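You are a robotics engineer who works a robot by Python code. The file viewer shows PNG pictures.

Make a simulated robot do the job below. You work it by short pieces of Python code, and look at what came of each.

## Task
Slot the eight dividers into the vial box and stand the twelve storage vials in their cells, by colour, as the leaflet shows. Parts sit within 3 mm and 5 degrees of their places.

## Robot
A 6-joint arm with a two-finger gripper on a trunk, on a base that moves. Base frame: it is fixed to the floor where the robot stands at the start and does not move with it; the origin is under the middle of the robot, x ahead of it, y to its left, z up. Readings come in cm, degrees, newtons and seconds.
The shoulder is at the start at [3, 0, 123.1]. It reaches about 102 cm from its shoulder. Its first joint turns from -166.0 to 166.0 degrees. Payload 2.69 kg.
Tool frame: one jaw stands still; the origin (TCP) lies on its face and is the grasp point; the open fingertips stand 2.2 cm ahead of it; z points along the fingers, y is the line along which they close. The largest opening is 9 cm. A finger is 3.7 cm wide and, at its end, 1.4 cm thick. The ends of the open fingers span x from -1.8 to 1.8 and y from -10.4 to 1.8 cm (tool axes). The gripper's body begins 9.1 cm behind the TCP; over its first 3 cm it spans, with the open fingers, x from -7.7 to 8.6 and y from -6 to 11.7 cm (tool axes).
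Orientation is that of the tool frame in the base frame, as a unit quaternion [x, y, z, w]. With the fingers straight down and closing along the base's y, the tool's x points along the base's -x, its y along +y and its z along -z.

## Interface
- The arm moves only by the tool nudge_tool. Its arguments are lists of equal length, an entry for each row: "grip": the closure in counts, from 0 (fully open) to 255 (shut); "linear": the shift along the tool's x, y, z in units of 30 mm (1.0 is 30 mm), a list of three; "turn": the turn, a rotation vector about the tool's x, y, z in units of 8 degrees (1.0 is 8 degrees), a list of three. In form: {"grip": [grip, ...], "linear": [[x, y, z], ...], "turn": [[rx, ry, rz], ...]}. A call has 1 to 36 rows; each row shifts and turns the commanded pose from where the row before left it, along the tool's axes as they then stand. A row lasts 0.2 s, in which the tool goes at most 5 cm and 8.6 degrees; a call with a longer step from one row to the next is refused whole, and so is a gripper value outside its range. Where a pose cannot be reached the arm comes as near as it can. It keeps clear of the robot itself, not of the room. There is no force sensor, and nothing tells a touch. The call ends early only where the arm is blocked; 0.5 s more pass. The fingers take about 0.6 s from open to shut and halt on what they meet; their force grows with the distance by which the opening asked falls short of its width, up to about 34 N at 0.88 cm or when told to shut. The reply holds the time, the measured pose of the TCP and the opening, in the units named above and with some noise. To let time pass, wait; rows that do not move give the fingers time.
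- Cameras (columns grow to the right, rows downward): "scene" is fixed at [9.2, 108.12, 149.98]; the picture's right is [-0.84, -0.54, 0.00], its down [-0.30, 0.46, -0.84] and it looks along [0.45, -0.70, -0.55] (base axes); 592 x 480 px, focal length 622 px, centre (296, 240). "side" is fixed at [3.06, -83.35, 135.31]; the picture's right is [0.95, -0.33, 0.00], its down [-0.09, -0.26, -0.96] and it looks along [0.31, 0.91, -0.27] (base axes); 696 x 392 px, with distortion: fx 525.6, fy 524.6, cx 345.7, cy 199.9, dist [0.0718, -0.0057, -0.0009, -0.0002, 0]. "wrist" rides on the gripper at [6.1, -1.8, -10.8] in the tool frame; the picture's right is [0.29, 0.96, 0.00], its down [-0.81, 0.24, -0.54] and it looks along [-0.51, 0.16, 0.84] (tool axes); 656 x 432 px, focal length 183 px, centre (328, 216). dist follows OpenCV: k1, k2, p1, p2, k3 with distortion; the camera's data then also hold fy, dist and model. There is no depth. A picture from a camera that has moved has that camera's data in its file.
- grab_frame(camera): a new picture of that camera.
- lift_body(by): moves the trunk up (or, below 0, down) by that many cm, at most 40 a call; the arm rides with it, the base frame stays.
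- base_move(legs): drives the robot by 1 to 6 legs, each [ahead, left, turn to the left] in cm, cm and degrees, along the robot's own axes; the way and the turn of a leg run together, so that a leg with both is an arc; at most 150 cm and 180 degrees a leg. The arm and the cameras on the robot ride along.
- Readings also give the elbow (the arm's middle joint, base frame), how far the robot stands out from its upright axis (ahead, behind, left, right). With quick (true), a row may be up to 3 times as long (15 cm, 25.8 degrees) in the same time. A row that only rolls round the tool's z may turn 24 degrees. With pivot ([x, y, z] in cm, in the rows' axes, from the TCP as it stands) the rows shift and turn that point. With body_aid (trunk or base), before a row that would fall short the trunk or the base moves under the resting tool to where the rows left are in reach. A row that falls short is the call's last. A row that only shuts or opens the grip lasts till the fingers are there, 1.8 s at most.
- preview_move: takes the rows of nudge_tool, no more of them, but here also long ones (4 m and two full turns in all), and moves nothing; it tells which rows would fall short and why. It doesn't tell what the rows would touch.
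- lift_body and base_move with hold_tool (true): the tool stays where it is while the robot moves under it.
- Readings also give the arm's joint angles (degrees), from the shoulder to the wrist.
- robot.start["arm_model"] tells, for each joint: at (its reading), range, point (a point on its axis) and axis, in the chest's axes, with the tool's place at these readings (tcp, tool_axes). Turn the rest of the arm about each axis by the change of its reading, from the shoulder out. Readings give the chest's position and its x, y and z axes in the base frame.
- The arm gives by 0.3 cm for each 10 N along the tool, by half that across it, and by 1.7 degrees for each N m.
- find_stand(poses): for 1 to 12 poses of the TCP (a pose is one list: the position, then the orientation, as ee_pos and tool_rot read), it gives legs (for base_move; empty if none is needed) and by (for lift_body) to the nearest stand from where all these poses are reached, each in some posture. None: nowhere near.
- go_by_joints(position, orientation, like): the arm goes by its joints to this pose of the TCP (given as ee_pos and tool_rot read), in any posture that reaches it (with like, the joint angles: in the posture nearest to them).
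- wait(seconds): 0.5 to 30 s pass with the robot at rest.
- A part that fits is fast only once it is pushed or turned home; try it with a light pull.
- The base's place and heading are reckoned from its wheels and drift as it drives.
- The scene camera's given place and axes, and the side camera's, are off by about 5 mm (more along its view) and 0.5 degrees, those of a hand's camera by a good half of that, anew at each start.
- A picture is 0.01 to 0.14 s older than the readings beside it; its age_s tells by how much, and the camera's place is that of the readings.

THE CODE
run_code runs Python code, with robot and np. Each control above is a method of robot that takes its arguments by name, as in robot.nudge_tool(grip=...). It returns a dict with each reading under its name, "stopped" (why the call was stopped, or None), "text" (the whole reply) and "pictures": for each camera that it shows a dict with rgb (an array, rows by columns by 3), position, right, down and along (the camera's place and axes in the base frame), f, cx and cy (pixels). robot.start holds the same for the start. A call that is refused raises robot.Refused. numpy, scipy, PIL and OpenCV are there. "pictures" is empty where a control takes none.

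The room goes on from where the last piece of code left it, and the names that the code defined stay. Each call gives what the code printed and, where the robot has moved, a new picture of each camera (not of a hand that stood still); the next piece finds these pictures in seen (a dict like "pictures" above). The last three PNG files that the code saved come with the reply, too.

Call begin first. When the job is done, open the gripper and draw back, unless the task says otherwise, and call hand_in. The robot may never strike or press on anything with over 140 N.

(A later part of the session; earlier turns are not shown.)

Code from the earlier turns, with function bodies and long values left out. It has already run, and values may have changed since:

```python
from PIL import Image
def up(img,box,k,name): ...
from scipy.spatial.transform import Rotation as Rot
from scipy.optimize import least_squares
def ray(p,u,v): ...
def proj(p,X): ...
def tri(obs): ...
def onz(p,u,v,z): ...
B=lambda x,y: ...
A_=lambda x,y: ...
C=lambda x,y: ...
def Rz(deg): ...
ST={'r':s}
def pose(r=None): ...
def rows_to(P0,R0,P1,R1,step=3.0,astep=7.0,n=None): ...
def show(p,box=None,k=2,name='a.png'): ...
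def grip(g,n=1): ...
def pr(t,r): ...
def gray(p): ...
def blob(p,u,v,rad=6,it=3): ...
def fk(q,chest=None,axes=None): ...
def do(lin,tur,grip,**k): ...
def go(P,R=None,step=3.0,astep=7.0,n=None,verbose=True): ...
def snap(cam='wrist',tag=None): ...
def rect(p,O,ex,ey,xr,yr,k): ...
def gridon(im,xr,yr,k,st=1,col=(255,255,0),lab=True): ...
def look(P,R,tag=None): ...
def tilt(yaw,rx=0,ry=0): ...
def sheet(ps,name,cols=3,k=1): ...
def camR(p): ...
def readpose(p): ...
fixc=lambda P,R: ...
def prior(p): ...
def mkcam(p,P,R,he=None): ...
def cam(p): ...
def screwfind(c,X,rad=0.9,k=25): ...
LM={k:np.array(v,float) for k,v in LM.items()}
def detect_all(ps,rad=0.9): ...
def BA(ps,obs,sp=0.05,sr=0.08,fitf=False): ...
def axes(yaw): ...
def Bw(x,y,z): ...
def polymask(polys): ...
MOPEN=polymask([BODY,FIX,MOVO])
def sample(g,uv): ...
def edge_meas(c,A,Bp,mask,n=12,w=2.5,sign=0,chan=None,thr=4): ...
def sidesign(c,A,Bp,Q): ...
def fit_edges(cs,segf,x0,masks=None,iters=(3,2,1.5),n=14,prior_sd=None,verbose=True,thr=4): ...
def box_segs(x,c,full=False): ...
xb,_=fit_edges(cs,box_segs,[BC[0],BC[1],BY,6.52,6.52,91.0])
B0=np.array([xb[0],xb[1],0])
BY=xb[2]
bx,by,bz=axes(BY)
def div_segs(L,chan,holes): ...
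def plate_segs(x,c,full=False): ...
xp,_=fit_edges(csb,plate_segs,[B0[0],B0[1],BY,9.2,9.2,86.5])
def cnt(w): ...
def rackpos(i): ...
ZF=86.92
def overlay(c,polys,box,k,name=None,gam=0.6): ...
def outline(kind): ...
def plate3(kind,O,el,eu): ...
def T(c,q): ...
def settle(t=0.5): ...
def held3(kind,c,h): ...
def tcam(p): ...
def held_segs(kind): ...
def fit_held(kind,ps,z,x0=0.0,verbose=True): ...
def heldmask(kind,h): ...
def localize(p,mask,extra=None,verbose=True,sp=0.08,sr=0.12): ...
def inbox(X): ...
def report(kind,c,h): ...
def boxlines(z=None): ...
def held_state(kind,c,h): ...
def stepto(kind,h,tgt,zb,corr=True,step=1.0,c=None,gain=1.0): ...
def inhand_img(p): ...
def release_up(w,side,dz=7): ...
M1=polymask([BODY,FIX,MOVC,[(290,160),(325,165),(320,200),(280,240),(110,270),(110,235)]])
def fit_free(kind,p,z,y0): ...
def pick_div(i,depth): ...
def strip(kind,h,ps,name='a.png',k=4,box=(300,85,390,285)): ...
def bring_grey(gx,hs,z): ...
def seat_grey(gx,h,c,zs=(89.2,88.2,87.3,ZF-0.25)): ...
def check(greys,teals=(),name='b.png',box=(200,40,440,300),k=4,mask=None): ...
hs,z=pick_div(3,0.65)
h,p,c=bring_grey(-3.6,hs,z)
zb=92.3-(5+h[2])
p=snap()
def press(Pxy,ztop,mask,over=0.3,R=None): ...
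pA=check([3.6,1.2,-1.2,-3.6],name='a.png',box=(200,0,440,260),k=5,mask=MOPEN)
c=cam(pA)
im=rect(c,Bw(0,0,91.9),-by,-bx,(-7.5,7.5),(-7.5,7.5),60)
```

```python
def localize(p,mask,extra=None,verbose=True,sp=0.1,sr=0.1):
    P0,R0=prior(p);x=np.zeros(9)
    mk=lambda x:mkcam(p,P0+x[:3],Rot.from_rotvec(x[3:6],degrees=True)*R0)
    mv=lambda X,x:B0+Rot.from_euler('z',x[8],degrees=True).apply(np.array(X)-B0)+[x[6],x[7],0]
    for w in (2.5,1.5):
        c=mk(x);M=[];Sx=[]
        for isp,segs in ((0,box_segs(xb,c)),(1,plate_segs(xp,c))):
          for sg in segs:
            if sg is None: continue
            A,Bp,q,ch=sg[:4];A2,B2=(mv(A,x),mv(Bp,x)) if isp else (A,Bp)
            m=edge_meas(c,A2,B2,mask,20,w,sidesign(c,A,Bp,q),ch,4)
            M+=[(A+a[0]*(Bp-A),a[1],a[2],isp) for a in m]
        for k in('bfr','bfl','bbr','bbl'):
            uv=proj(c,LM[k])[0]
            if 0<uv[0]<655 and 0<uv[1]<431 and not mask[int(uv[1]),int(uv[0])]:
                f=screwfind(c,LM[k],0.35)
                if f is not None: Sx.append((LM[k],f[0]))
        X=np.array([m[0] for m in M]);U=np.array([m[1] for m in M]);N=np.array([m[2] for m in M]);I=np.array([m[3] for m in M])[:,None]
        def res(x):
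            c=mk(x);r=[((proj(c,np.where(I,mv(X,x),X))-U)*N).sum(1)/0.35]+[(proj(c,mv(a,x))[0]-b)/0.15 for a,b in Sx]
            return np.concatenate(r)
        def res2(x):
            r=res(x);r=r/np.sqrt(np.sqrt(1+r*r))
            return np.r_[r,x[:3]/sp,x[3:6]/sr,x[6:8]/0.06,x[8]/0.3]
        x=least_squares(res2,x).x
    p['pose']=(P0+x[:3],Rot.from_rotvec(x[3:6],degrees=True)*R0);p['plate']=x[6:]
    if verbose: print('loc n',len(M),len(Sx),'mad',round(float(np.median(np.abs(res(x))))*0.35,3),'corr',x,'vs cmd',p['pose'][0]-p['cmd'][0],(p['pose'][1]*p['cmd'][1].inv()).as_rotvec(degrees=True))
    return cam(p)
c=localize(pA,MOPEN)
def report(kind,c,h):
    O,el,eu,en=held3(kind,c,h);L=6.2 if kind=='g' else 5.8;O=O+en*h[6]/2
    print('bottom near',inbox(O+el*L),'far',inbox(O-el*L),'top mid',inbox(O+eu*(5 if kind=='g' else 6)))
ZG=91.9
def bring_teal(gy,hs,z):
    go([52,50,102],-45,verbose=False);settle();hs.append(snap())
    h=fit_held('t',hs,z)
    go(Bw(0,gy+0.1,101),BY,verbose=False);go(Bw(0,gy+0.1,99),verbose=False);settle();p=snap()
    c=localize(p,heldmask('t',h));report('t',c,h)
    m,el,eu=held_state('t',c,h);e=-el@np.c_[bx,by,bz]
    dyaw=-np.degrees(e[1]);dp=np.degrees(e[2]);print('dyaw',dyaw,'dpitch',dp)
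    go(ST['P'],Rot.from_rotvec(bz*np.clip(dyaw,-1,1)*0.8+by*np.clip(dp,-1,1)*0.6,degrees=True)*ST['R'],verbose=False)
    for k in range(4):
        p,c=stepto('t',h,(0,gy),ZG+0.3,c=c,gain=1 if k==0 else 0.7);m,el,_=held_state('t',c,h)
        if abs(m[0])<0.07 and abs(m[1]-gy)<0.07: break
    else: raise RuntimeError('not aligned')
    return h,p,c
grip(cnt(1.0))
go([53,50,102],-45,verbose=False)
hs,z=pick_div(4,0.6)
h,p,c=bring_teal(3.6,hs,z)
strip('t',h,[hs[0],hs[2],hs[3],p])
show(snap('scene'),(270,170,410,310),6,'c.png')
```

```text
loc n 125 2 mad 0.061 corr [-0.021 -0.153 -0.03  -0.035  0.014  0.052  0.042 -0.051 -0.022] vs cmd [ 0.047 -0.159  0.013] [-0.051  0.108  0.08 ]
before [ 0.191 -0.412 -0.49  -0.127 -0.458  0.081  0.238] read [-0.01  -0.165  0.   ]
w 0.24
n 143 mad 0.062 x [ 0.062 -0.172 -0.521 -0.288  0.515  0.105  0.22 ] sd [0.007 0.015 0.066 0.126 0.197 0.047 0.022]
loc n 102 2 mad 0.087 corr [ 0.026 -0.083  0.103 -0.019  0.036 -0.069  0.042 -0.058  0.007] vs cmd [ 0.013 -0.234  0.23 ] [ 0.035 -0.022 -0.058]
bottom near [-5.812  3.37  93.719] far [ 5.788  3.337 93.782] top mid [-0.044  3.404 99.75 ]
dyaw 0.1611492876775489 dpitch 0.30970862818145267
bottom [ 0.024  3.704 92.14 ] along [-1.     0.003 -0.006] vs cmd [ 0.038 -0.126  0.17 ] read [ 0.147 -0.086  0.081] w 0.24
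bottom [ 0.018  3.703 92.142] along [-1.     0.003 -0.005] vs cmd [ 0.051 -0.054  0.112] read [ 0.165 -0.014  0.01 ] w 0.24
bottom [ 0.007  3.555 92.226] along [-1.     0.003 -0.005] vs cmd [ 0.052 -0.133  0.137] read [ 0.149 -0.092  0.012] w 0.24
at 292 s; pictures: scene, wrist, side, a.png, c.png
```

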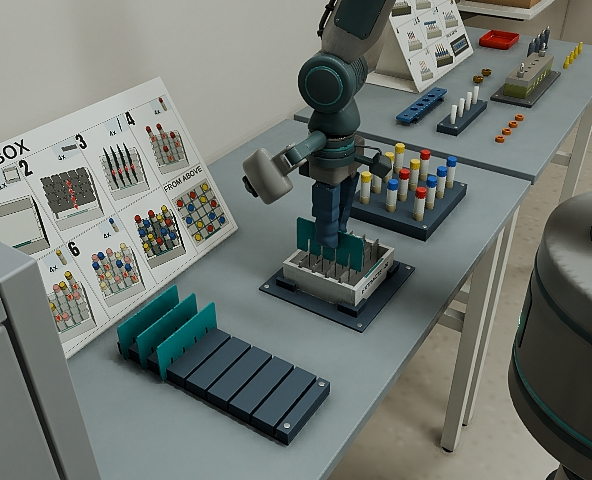

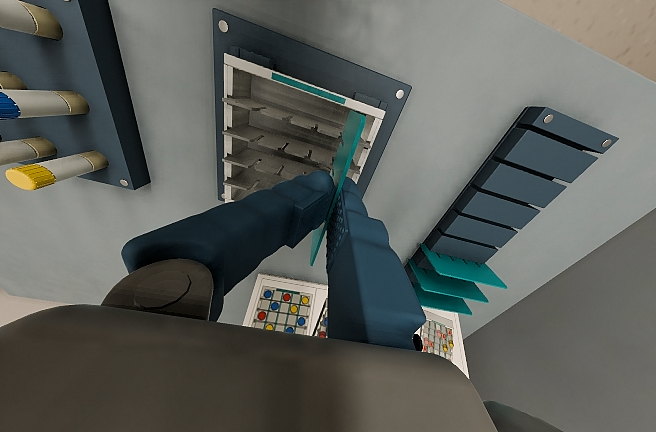

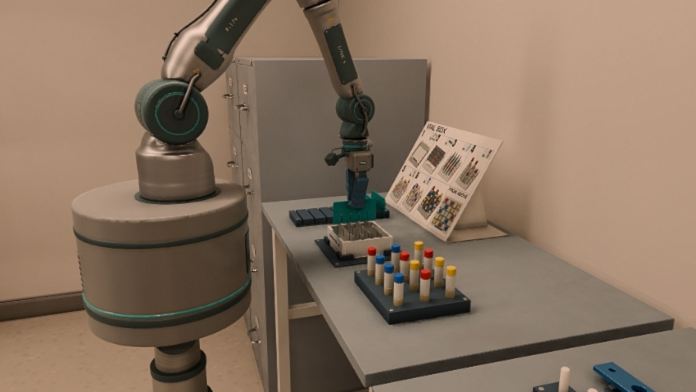

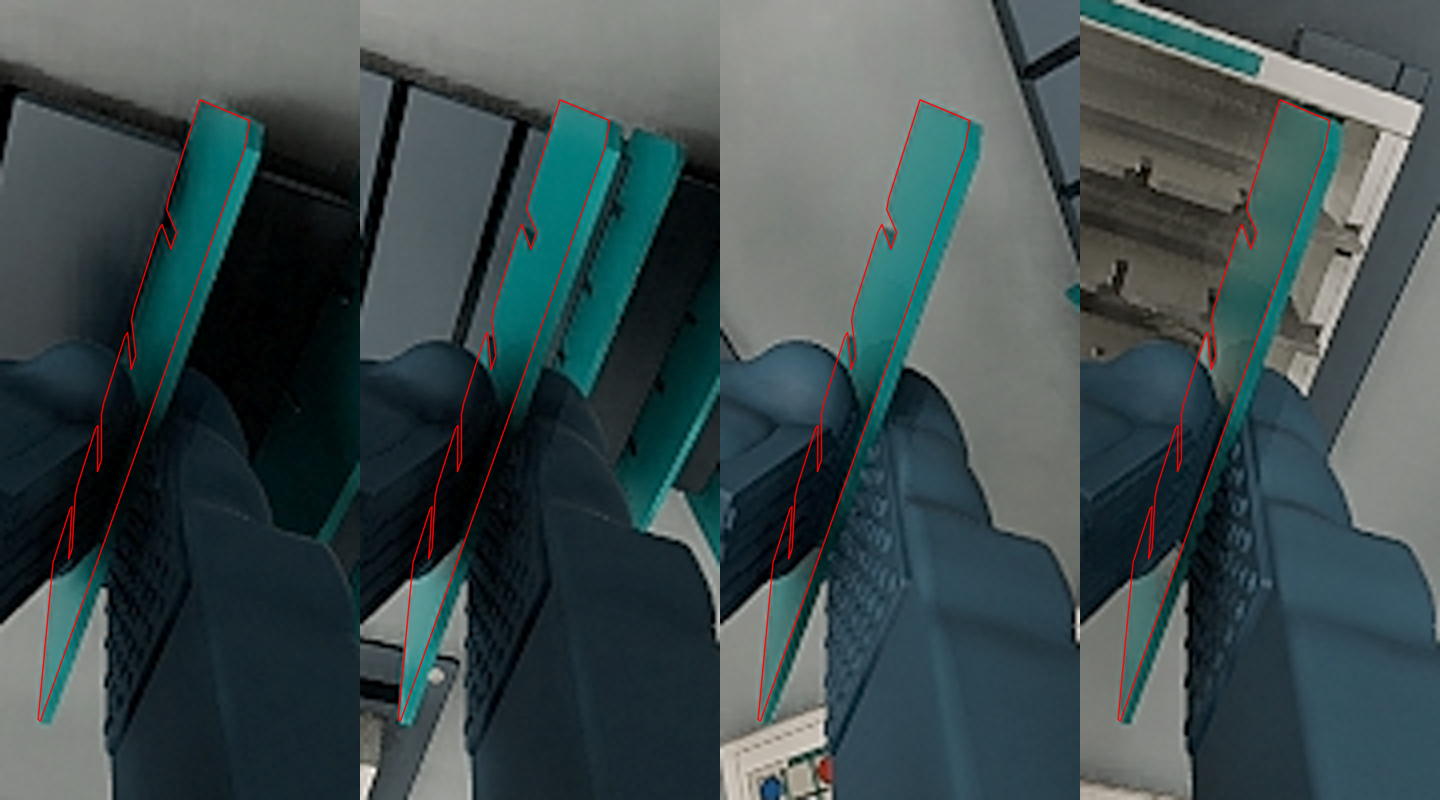

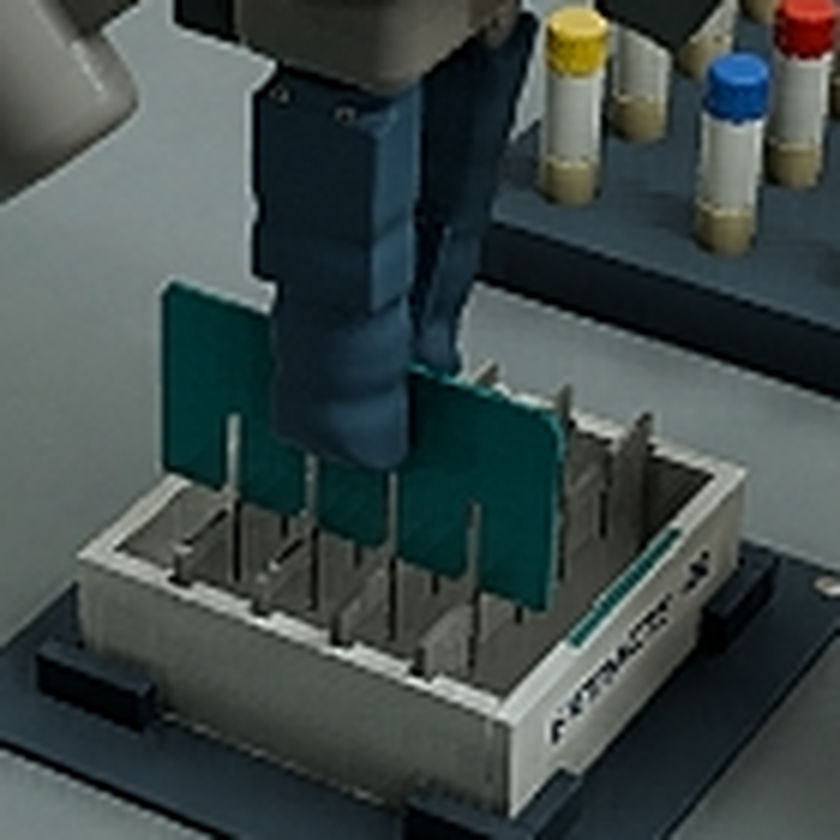

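```python
def seat_teal(gy,h,c):
    seq=[];zend=94.4-(6+h[2])
    for zb in (91.2,90.4,89.6,zend):
        p,c=stepto('t',h,(0,gy),zb,c=c,step=0.25,gain=0.5);seq.append(p)
        m,_,_=held_state('t',c,h)
        if zb==91.2 and abs(m[0])>0.06:
            p,c=stepto('t',h,(0,gy),zb,c=c,step=0.25,gain=0.7);seq.append(p)
        hh=fit_held('t',[p],h[2],h[0],verbose=False)
        if m[2]-zb>0.22: strip('t',h,seq);raise RuntimeError('resistance')
    strip('t',h,seq)
    return c
c=seat_teal(3.6,h,c)
show(snap('scene'),(270,170,410,310),6,'c.png')
```

```text
bottom [ 0.016  3.598 91.213] along [-1.     0.003 -0.005] vs cmd [ 0.065 -0.113  0.151] read [-0.028  0.005  0.148] w 0.24
bottom [-0.022  3.544 90.413] along [-1.     0.002 -0.005] vs cmd [ 0.034 -0.172  0.164] read [ 0.07  -0.036  0.111] w 0.24
bottom [-0.014  3.572 89.64 ] along [-1.     0.003 -0.005] vs cmd [ 0.031 -0.169  0.204] read [ 0.038 -0.133  0.325] w 0.24
bottom [ 0.002  3.577 88.926] along [-1.     0.003 -0.006] vs cmd [ 0.039 -0.174  0.209] read [ 0.001 -0.107  0.294] w 0.24
at 299 s; pictures: scene, wrist, side, a.png, c.png
```

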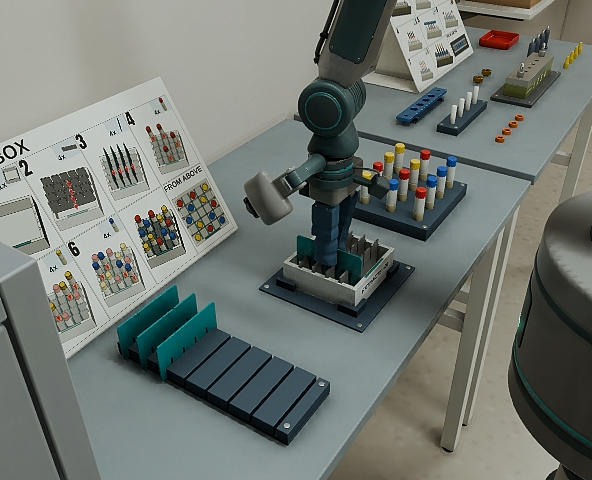

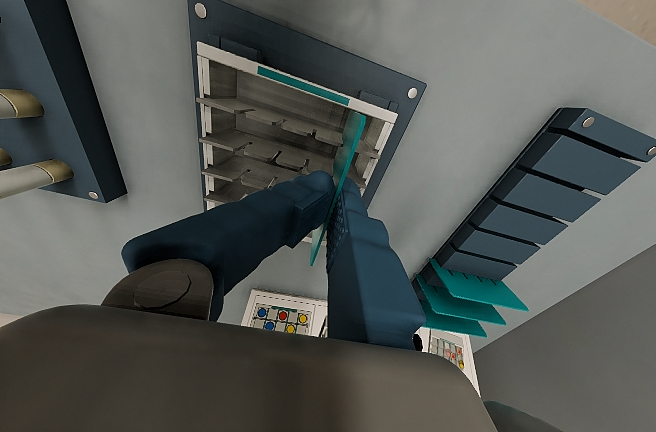

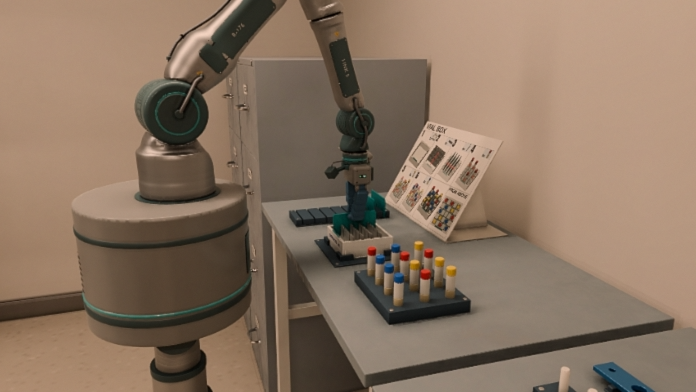

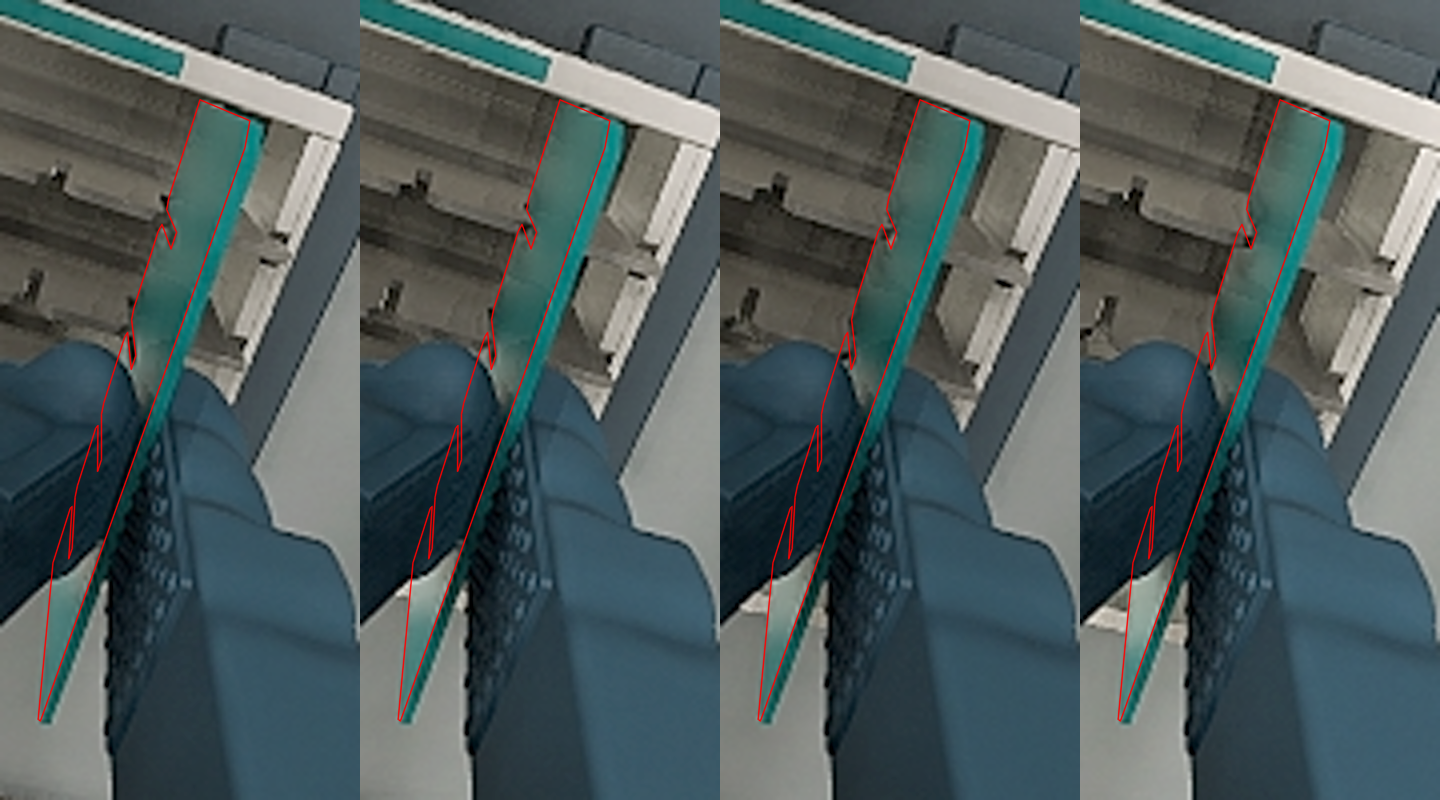

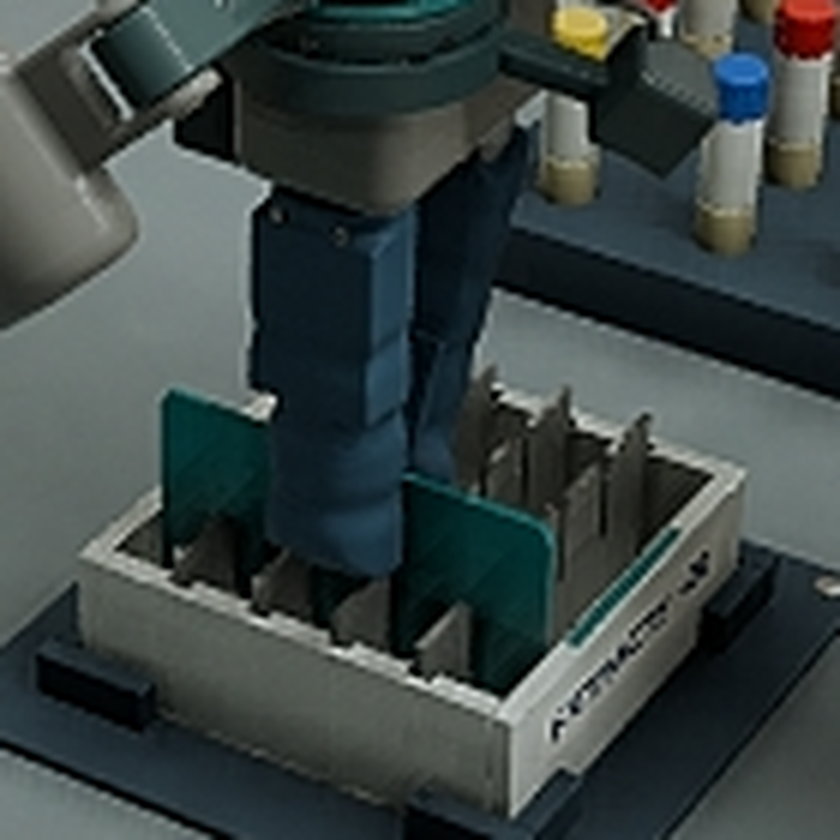

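```python
ST['P']=ST['P']+[0.04,-0.13,0.16]
print(grip(cnt(0.8)))
go(ST['P']+ST['R'].apply([0,0.1,0])+[0,0,0.1],verbose=False)
go(ST['P']+[0,0,3.0],step=0.6,verbose=False)
check([],[3.6],name='a.png',box=(240,50,420,290),k=5)
show(snap('scene'),(270,170,410,310),6,'c.png')
```

```text
0.81
loc n 93 2 mad 0.056 corr [-0.007 -0.04  -0.058  0.017 -0.017 -0.047  0.038 -0.056  0.025] vs cmd [ 0.014 -0.025 -0.075] [ 0.021 -0.165 -0.191]
at 302 s; pictures: scene, wrist, side, a.png, c.png
```

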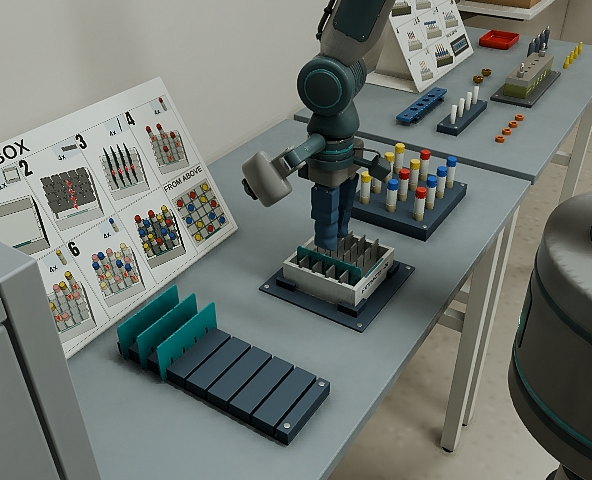

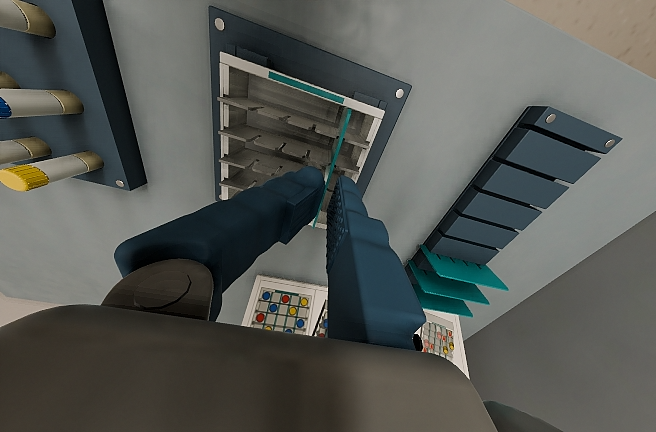

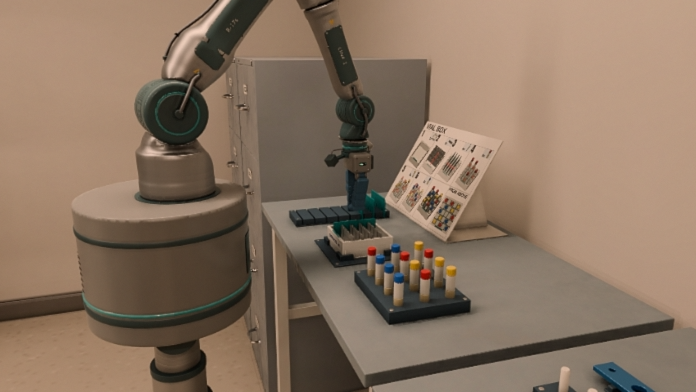

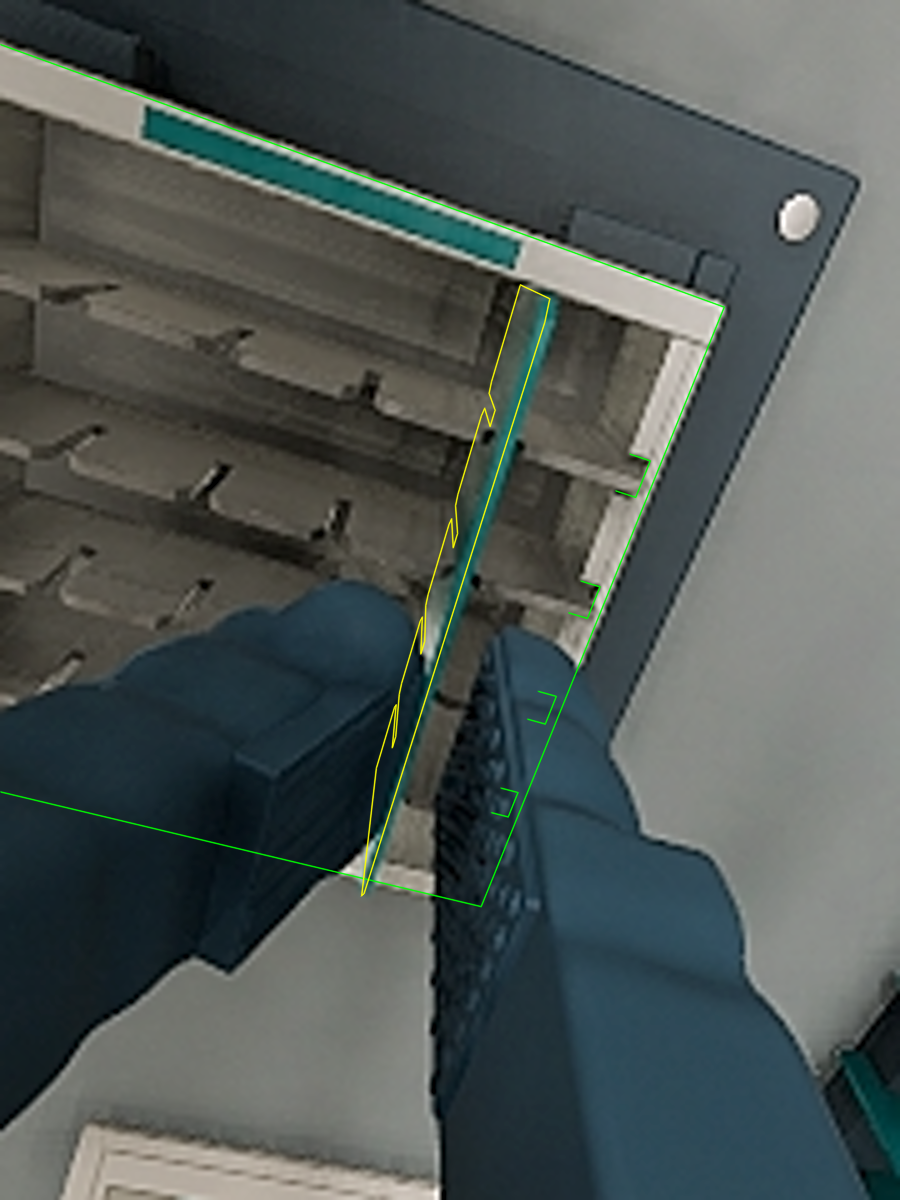

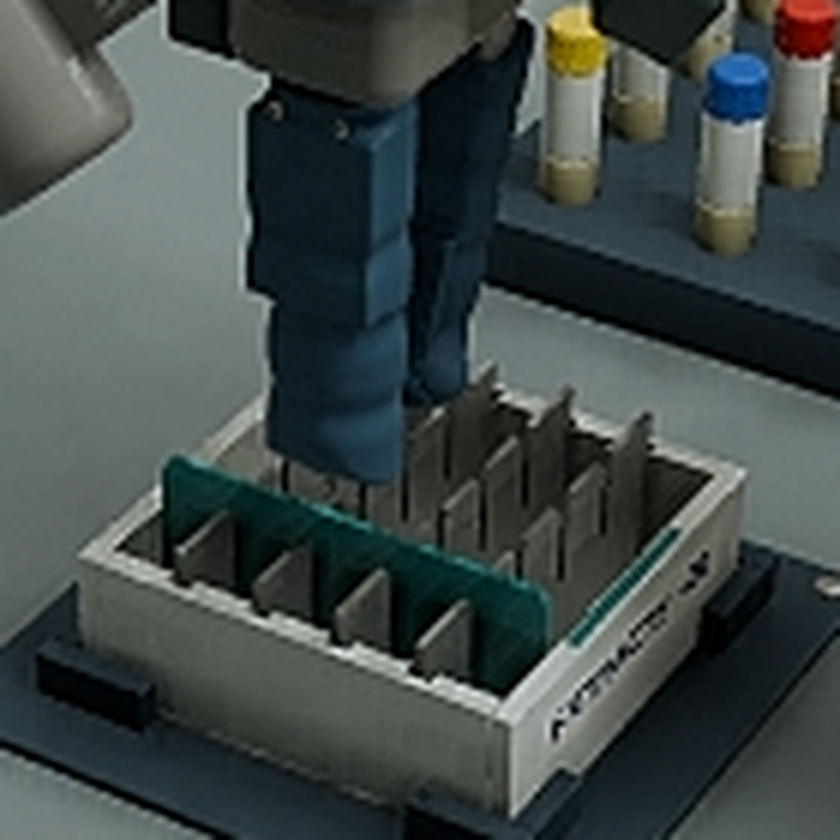

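```python
press(Bw(0,3.6,0),93.0,M1,over=0.25)
def next_teal(i,gy):
    go(ST['P']*[1,1,0]+[0,0,100],verbose=False);grip(cnt(1.0))
    go([53,50,102],-45,verbose=False)
    hs,z=pick_div(i,0.62)
    h,p,c=bring_teal(gy,hs,z)
    c=seat_teal(gy,h,c)
    return h,c
def let_teal(gy,done):
    print(grip(cnt(0.8)))
    go(ST['P']+ST['R'].apply([0,0.08,0])+[0,0,0.1],verbose=False)
    go(ST['P']+[0,0,3.0],step=0.6,verbose=False)
    check([],done,name='b.png',box=(220,50,440,290),k=4)
    show(snap('scene'),(270,170,410,310),6,'c.png')
h,c=next_teal(5,1.2)
let_teal(1.2,[3.6,1.2])
```

```text
press cmd/seen/read [(np.float64(95.35), np.float64(95.36), 95.37), (np.float64(94.95), np.float64(95.01), 95.07)] tip at 92.81
before [-0.075 -0.426 -0.57  -0.08   0.159 -0.07   0.197] read [ 0.05   0.147 -0.11 ]
w 0.25
n 147 mad 0.062 x [ 0.123 -0.165 -0.571 -0.151  0.471  0.129  0.218] sd [0.007 0.016 0.065 0.121 0.204 0.046 0.023]
loc n 86 2 mad 0.058 corr [-0.029 -0.087  0.033 -0.008  0.009  0.018  0.009 -0.042 -0.006] vs cmd [-0.056 -0.021  0.111] [-0.075 -0.06   0.024]
bottom near [-5.957  1.176 93.659] far [ 5.643  1.155 93.702] top mid [-0.179  1.223 99.68 ]
dyaw 0.10372467989800652 dpitch 0.2132653482071642
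bottom [-0.104  1.176 92.242] along [-1.     0.002 -0.003] vs cmd [-0.157 -0.042  0.152] read [-0.05   0.039  0.18 ] w 0.25
bottom [ 0.008  1.193 92.208] along [-1.     0.001 -0.003] vs cmd [-0.117 -0.043  0.16 ] read [-0.074  0.044  0.052] w 0.25
bottom [ 0.044  1.215 91.122] along [-1.     0.001 -0.003] vs cmd [-0.081 -0.026  0.083] read [-0.12  0.07  0.  ] w 0.25
bottom [-0.038  1.159 90.418] along [-1.     0.002 -0.003] vs cmd [-0.14  -0.078  0.1  ] read [-0.008 -0.043  0.033] w 0.25
bottom [ 0.019  1.215 89.571] along [-1.     0.001 -0.004] vs cmd [-0.106 -0.041  0.071] read [-0.067 -0.043  0.1  ] w 0.25
bottom [ 0.041  1.182 88.963] along [-1.     0.001 -0.002] vs cmd [-0.068 -0.067  0.063] read [0.013 0.004 0.051] w 0.25
0.8
loc n 100 2 mad 0.065 corr [-0.042 -0.029  0.091  0.006 -0.011 -0.032  0.009 -0.048  0.038] vs cmd [-0.036 -0.032  0.112] [-0.098 -0.086 -0.028]
at 338 s; pictures: scene, wrist, side, a.png, b.png, c.png
```

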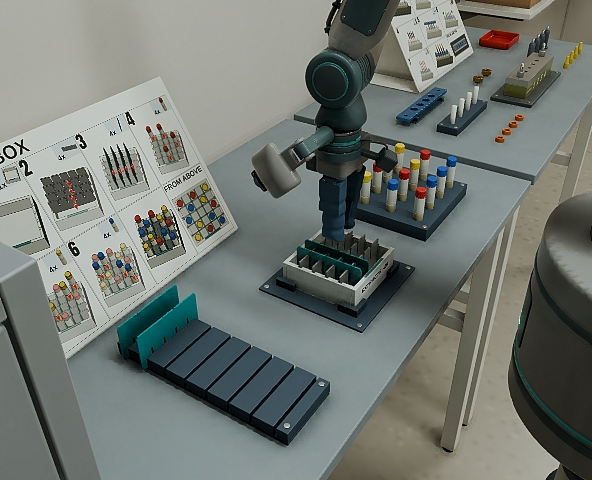

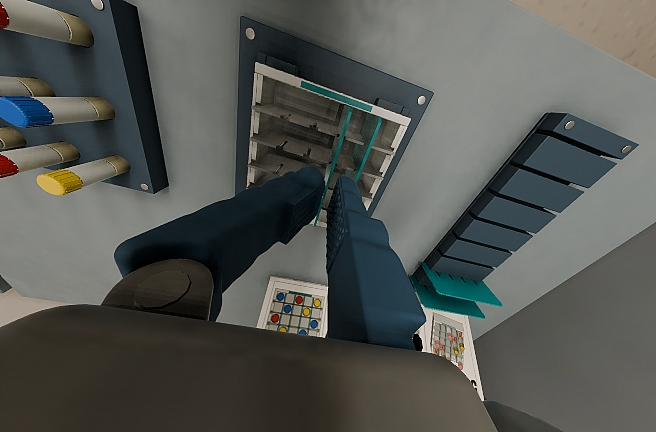

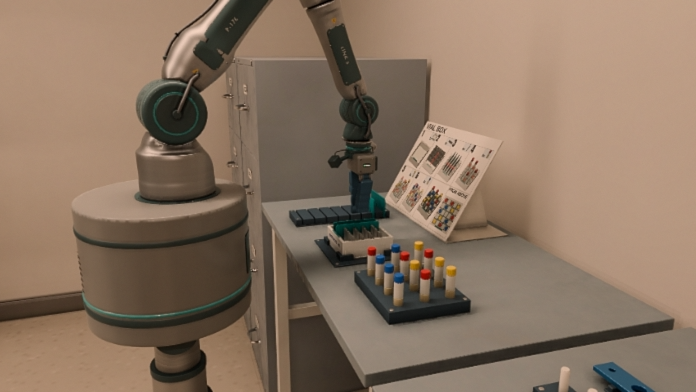

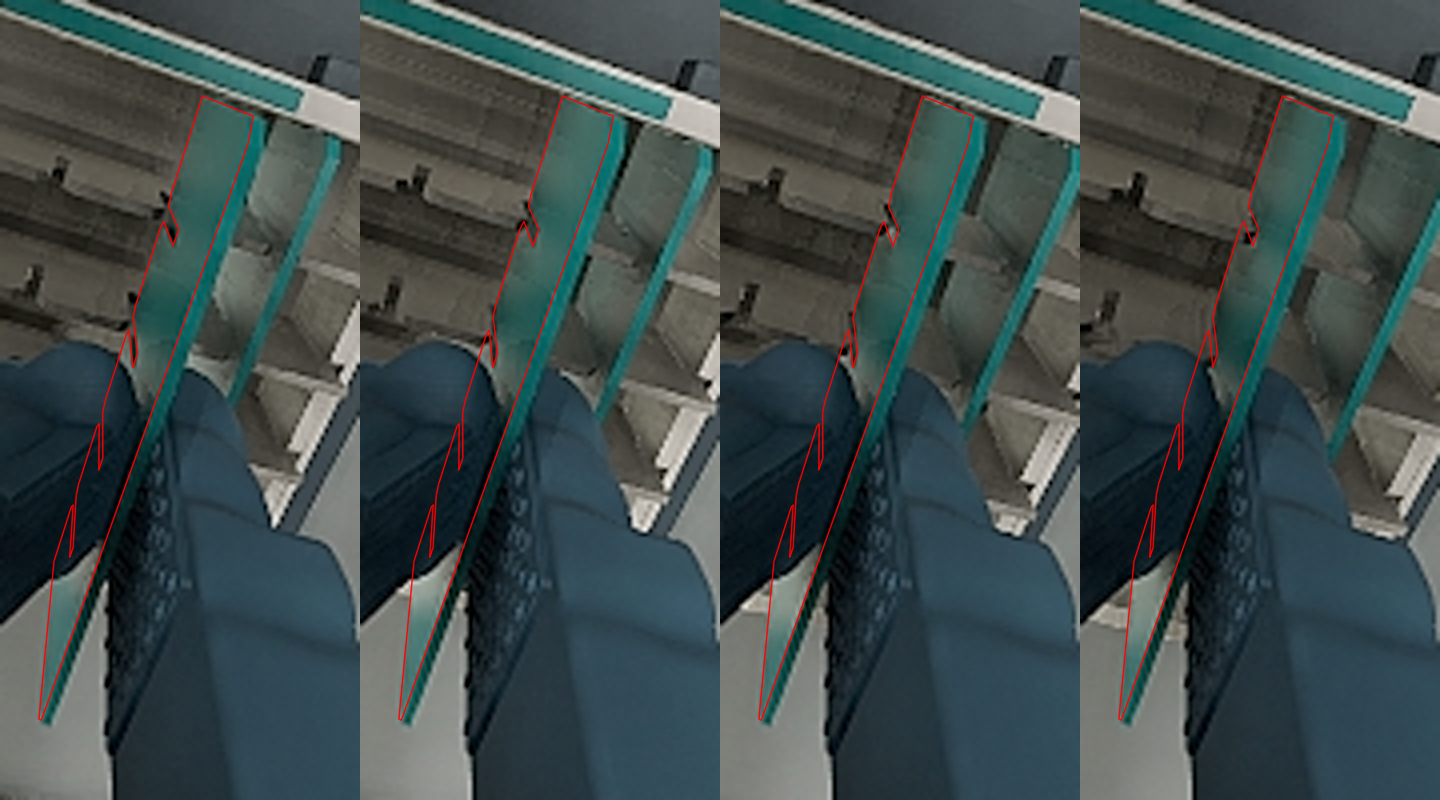

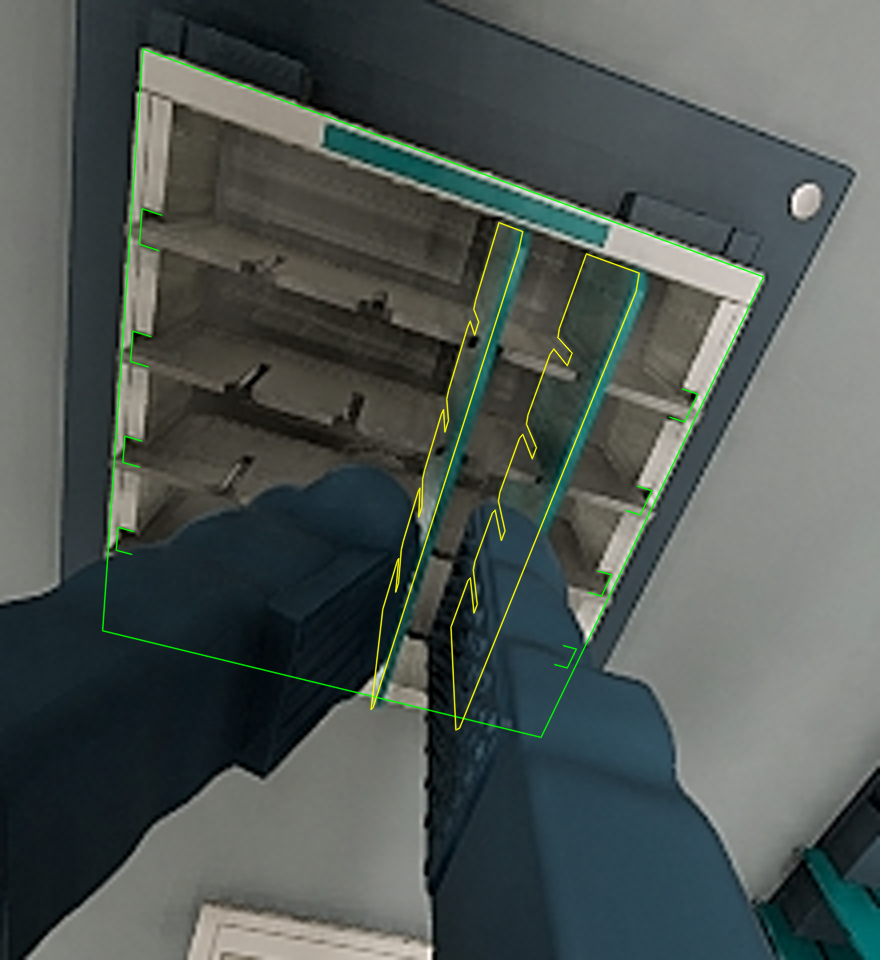

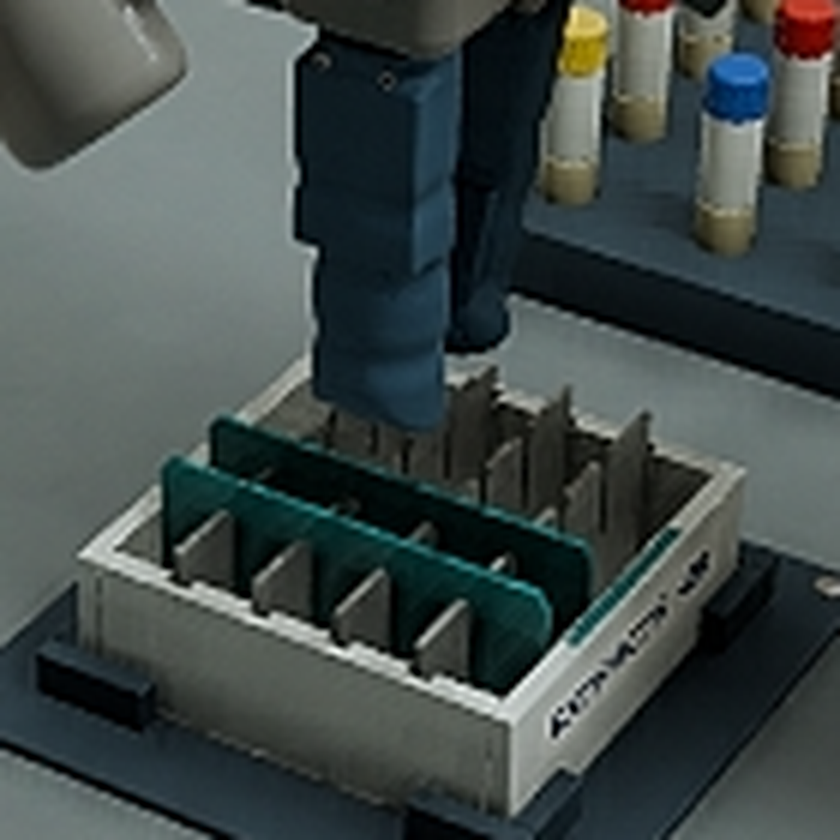

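```python
h,c=next_teal(6,-1.2)
let_teal(-1.2,[3.6,1.2,-1.2])
```

```text
before [-0.06  -0.418 -0.513 -0.052  0.395 -0.008  0.195] read [0.09  0.159 0.09 ]
w 0.22
n 144 mad 0.074 x [ 0.034 -0.166 -0.566  0.041  0.572  0.124  0.21 ] sd [0.007 0.016 0.071 0.124 0.213 0.046 0.025]
loc n 86 2 mad 0.07 corr [-0.056  0.014 -0.09   0.014  0.026 -0.003  0.008 -0.052  0.019] vs cmd [ 0.075  0.116 -0.06 ] [ 0.105 -0.06   0.065]
bottom near [-5.759 -1.087 93.503] far [ 5.841 -1.099 93.507] top mid [ 0.039 -1.045 99.505]
dyaw 0.059184533532236086 dpitch 0.01695114908621798
bottom [-0.047 -1.297 92.187] along [-1.     0.    -0.001] vs cmd [ 0.022  0.018 -0.073] read [ 0.036  0.095 -0.095] w 0.22
bottom [-0.074 -1.249 92.275] along [-1.  0. -0.] vs cmd [-0.035 -0.002  0.001] read [-0.008  0.067  0.142] w 0.22
bottom [-0.052 -1.284 92.239] along [-1.  0. -0.] vs cmd [-0.065 -0.07   0.04 ] read [-0.041 -0.006  0.196] w 0.22
bottom [ 0.017 -1.181 92.141] along [-1.     0.    -0.001] vs cmd [-0.033 -0.025 -0.018] read [ 0.012  0.046 -0.235] w 0.22
bottom [ 0.026 -1.119 91.241] along [-1.     0.001 -0.001] vs cmd [-0.015  0.044  0.023] read [ 0.051  0.015 -0.013] w 0.22
bottom [ 0.047 -1.128 90.451] along [-1.     0.001 -0.001] vs cmd [0.019 0.076 0.074] read [0.085 0.105 0.008] w 0.22
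bottom [ 0.051 -1.148 89.667] along [-1.     0.001 -0.002] vs cmd [0.043 0.099 0.141] read [0.179 0.101 0.009] w 0.22
bottom [-0.031 -1.248 88.801] along [-1.     0.001 -0.001] vs cmd [-0.01   0.024 -0.024] read [ 0.045  0.066 -0.   ] w 0.22
0.79
loc n 78 2 mad 0.057 corr [ 0.02  -0.095  0.032  0.013  0.009 -0.027 -0.015 -0.055  0.009] vs cmd [ 0.038 -0.024 -0.004] [ 0.098 -0.029  0.016]
at 371 s; pictures: scene, wrist, side, a.png, b.png, c.png
```

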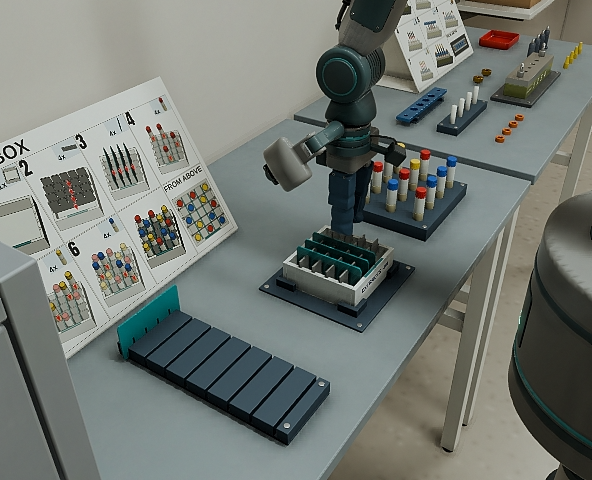

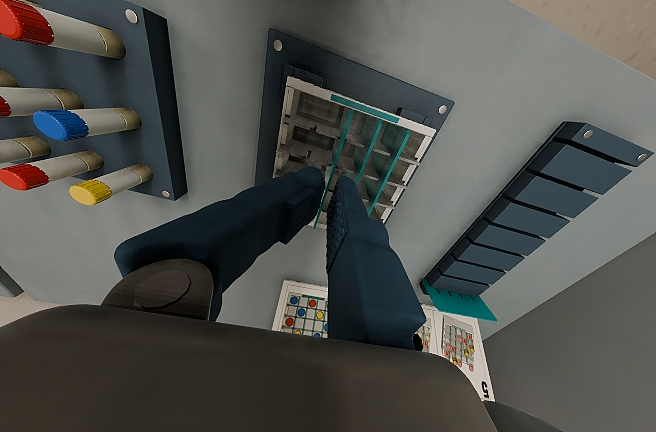

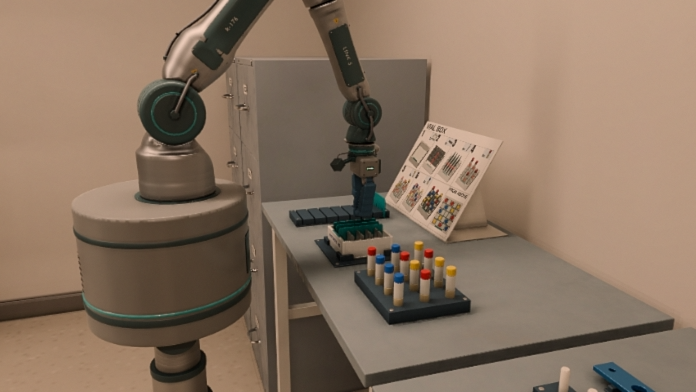

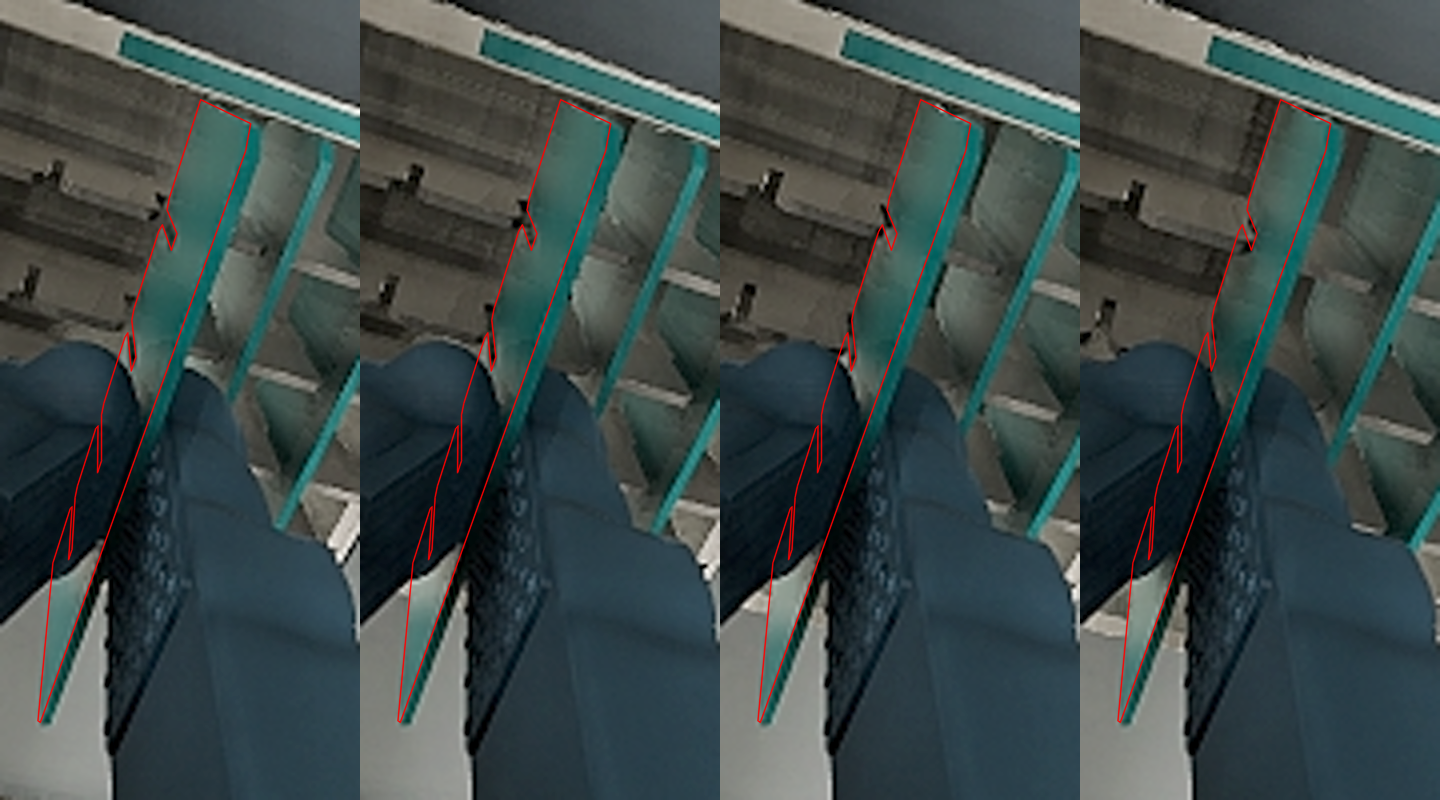

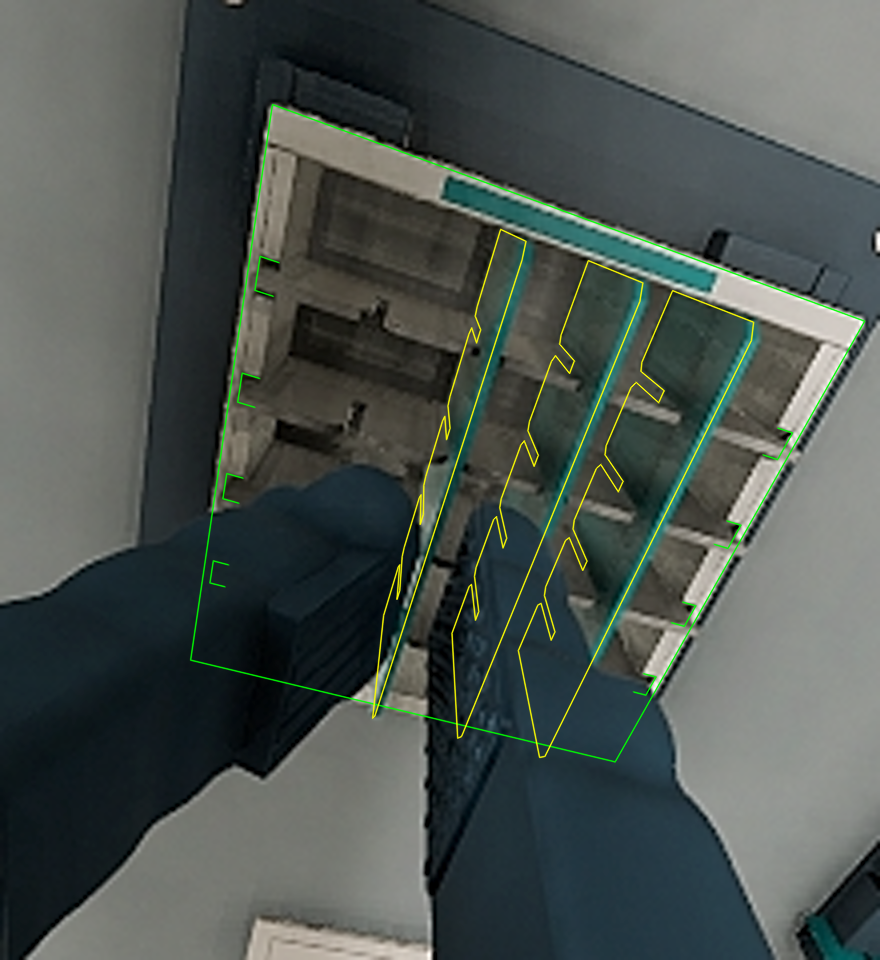

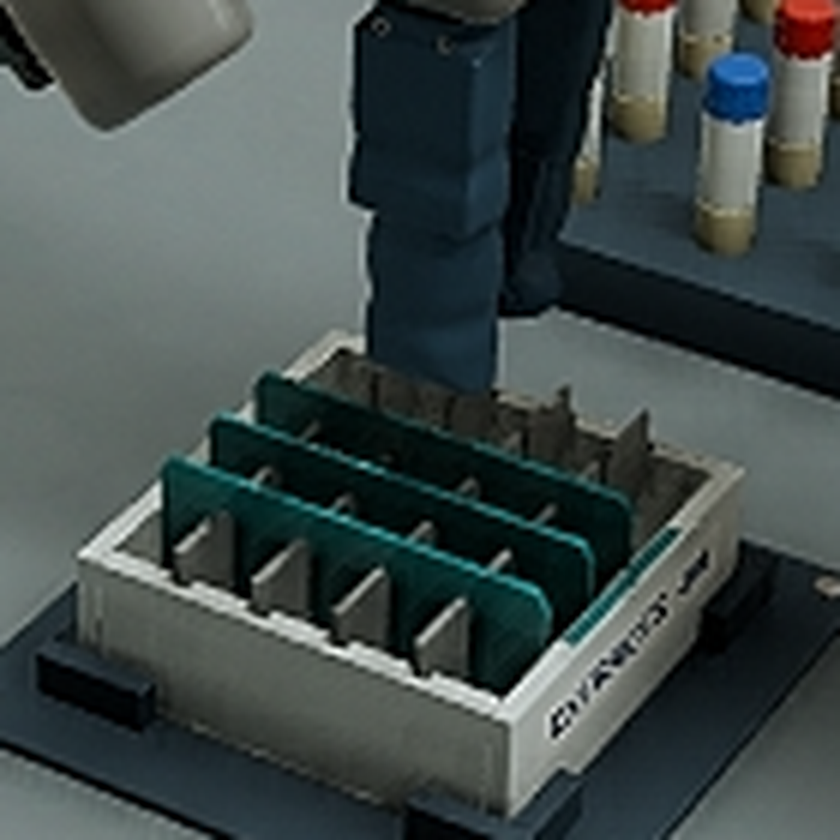

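```python
h,c=next_teal(7,-3.6)
let_teal(-3.6,[3.6,1.2,-1.2,-3.6])
```

```text
before [-0.018 -0.516 -0.555 -0.029  0.129  0.085  0.222] read [0.08  0.151 0.06 ]
w 0.22
n 144 mad 0.054 x [ 0.031 -0.172 -0.596  0.042  0.359  0.117  0.227] sd [0.007 0.014 0.059 0.123 0.175 0.045 0.019]
loc n 63 2 mad 0.075 corr [ 0.002  0.041 -0.029  0.012  0.025 -0.022 -0.001 -0.025  0.028] vs cmd [-0.088  0.022  0.101] [ 0.027 -0.009 -0.117]
bottom near [-5.923 -3.549 93.7  ] far [ 5.677 -3.597 93.693] top mid [-0.119 -3.538 99.697]
dyaw 0.23429163140169418 dpitch -0.03281552207965332
bottom [-0.109 -3.622 92.203] along [-1.     0.003  0.001] vs cmd [-0.195  0.004  0.104] read [-0.237  0.104  0.047] w 0.22
bottom [-0.04  -3.619 92.105] along [-1.     0.003  0.001] vs cmd [-0.203 -0.006  0.009] read [-0.073 -0.    -0.04 ] w 0.22
bottom [ 0.019 -3.581 91.246] along [-1.     0.004  0.   ] vs cmd [-0.166  0.02   0.055] read [-0.033 -0.039  0.055] w 0.22
bottom [ 0.064 -3.602 90.316] along [-1.     0.004  0.   ] vs cmd [-0.112  0.011 -0.029] read [0.067 0.09  0.031] w 0.22
bottom [ 0.052 -3.573 89.753] along [-1.     0.005  0.002] vs cmd [-0.083  0.038  0.124] read [-0.021  0.018  0.047] w 0.22
bottom [ 0.023 -3.607 88.897] along [-1.     0.003  0.   ] vs cmd [-0.095  0.019  0.024] read [-0.125 -0.068  0.053] w 0.22
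0.84
loc n 76 2 mad 0.068 corr [-0.102  0.001  0.042  0.024  0.033  0.026 -0.034 -0.036  0.014] vs cmd [-0.16   0.066  0.094] [-0.046  0.007  0.175]
at 402 s; pictures: scene, wrist, side, a.png, b.png, c.png
```

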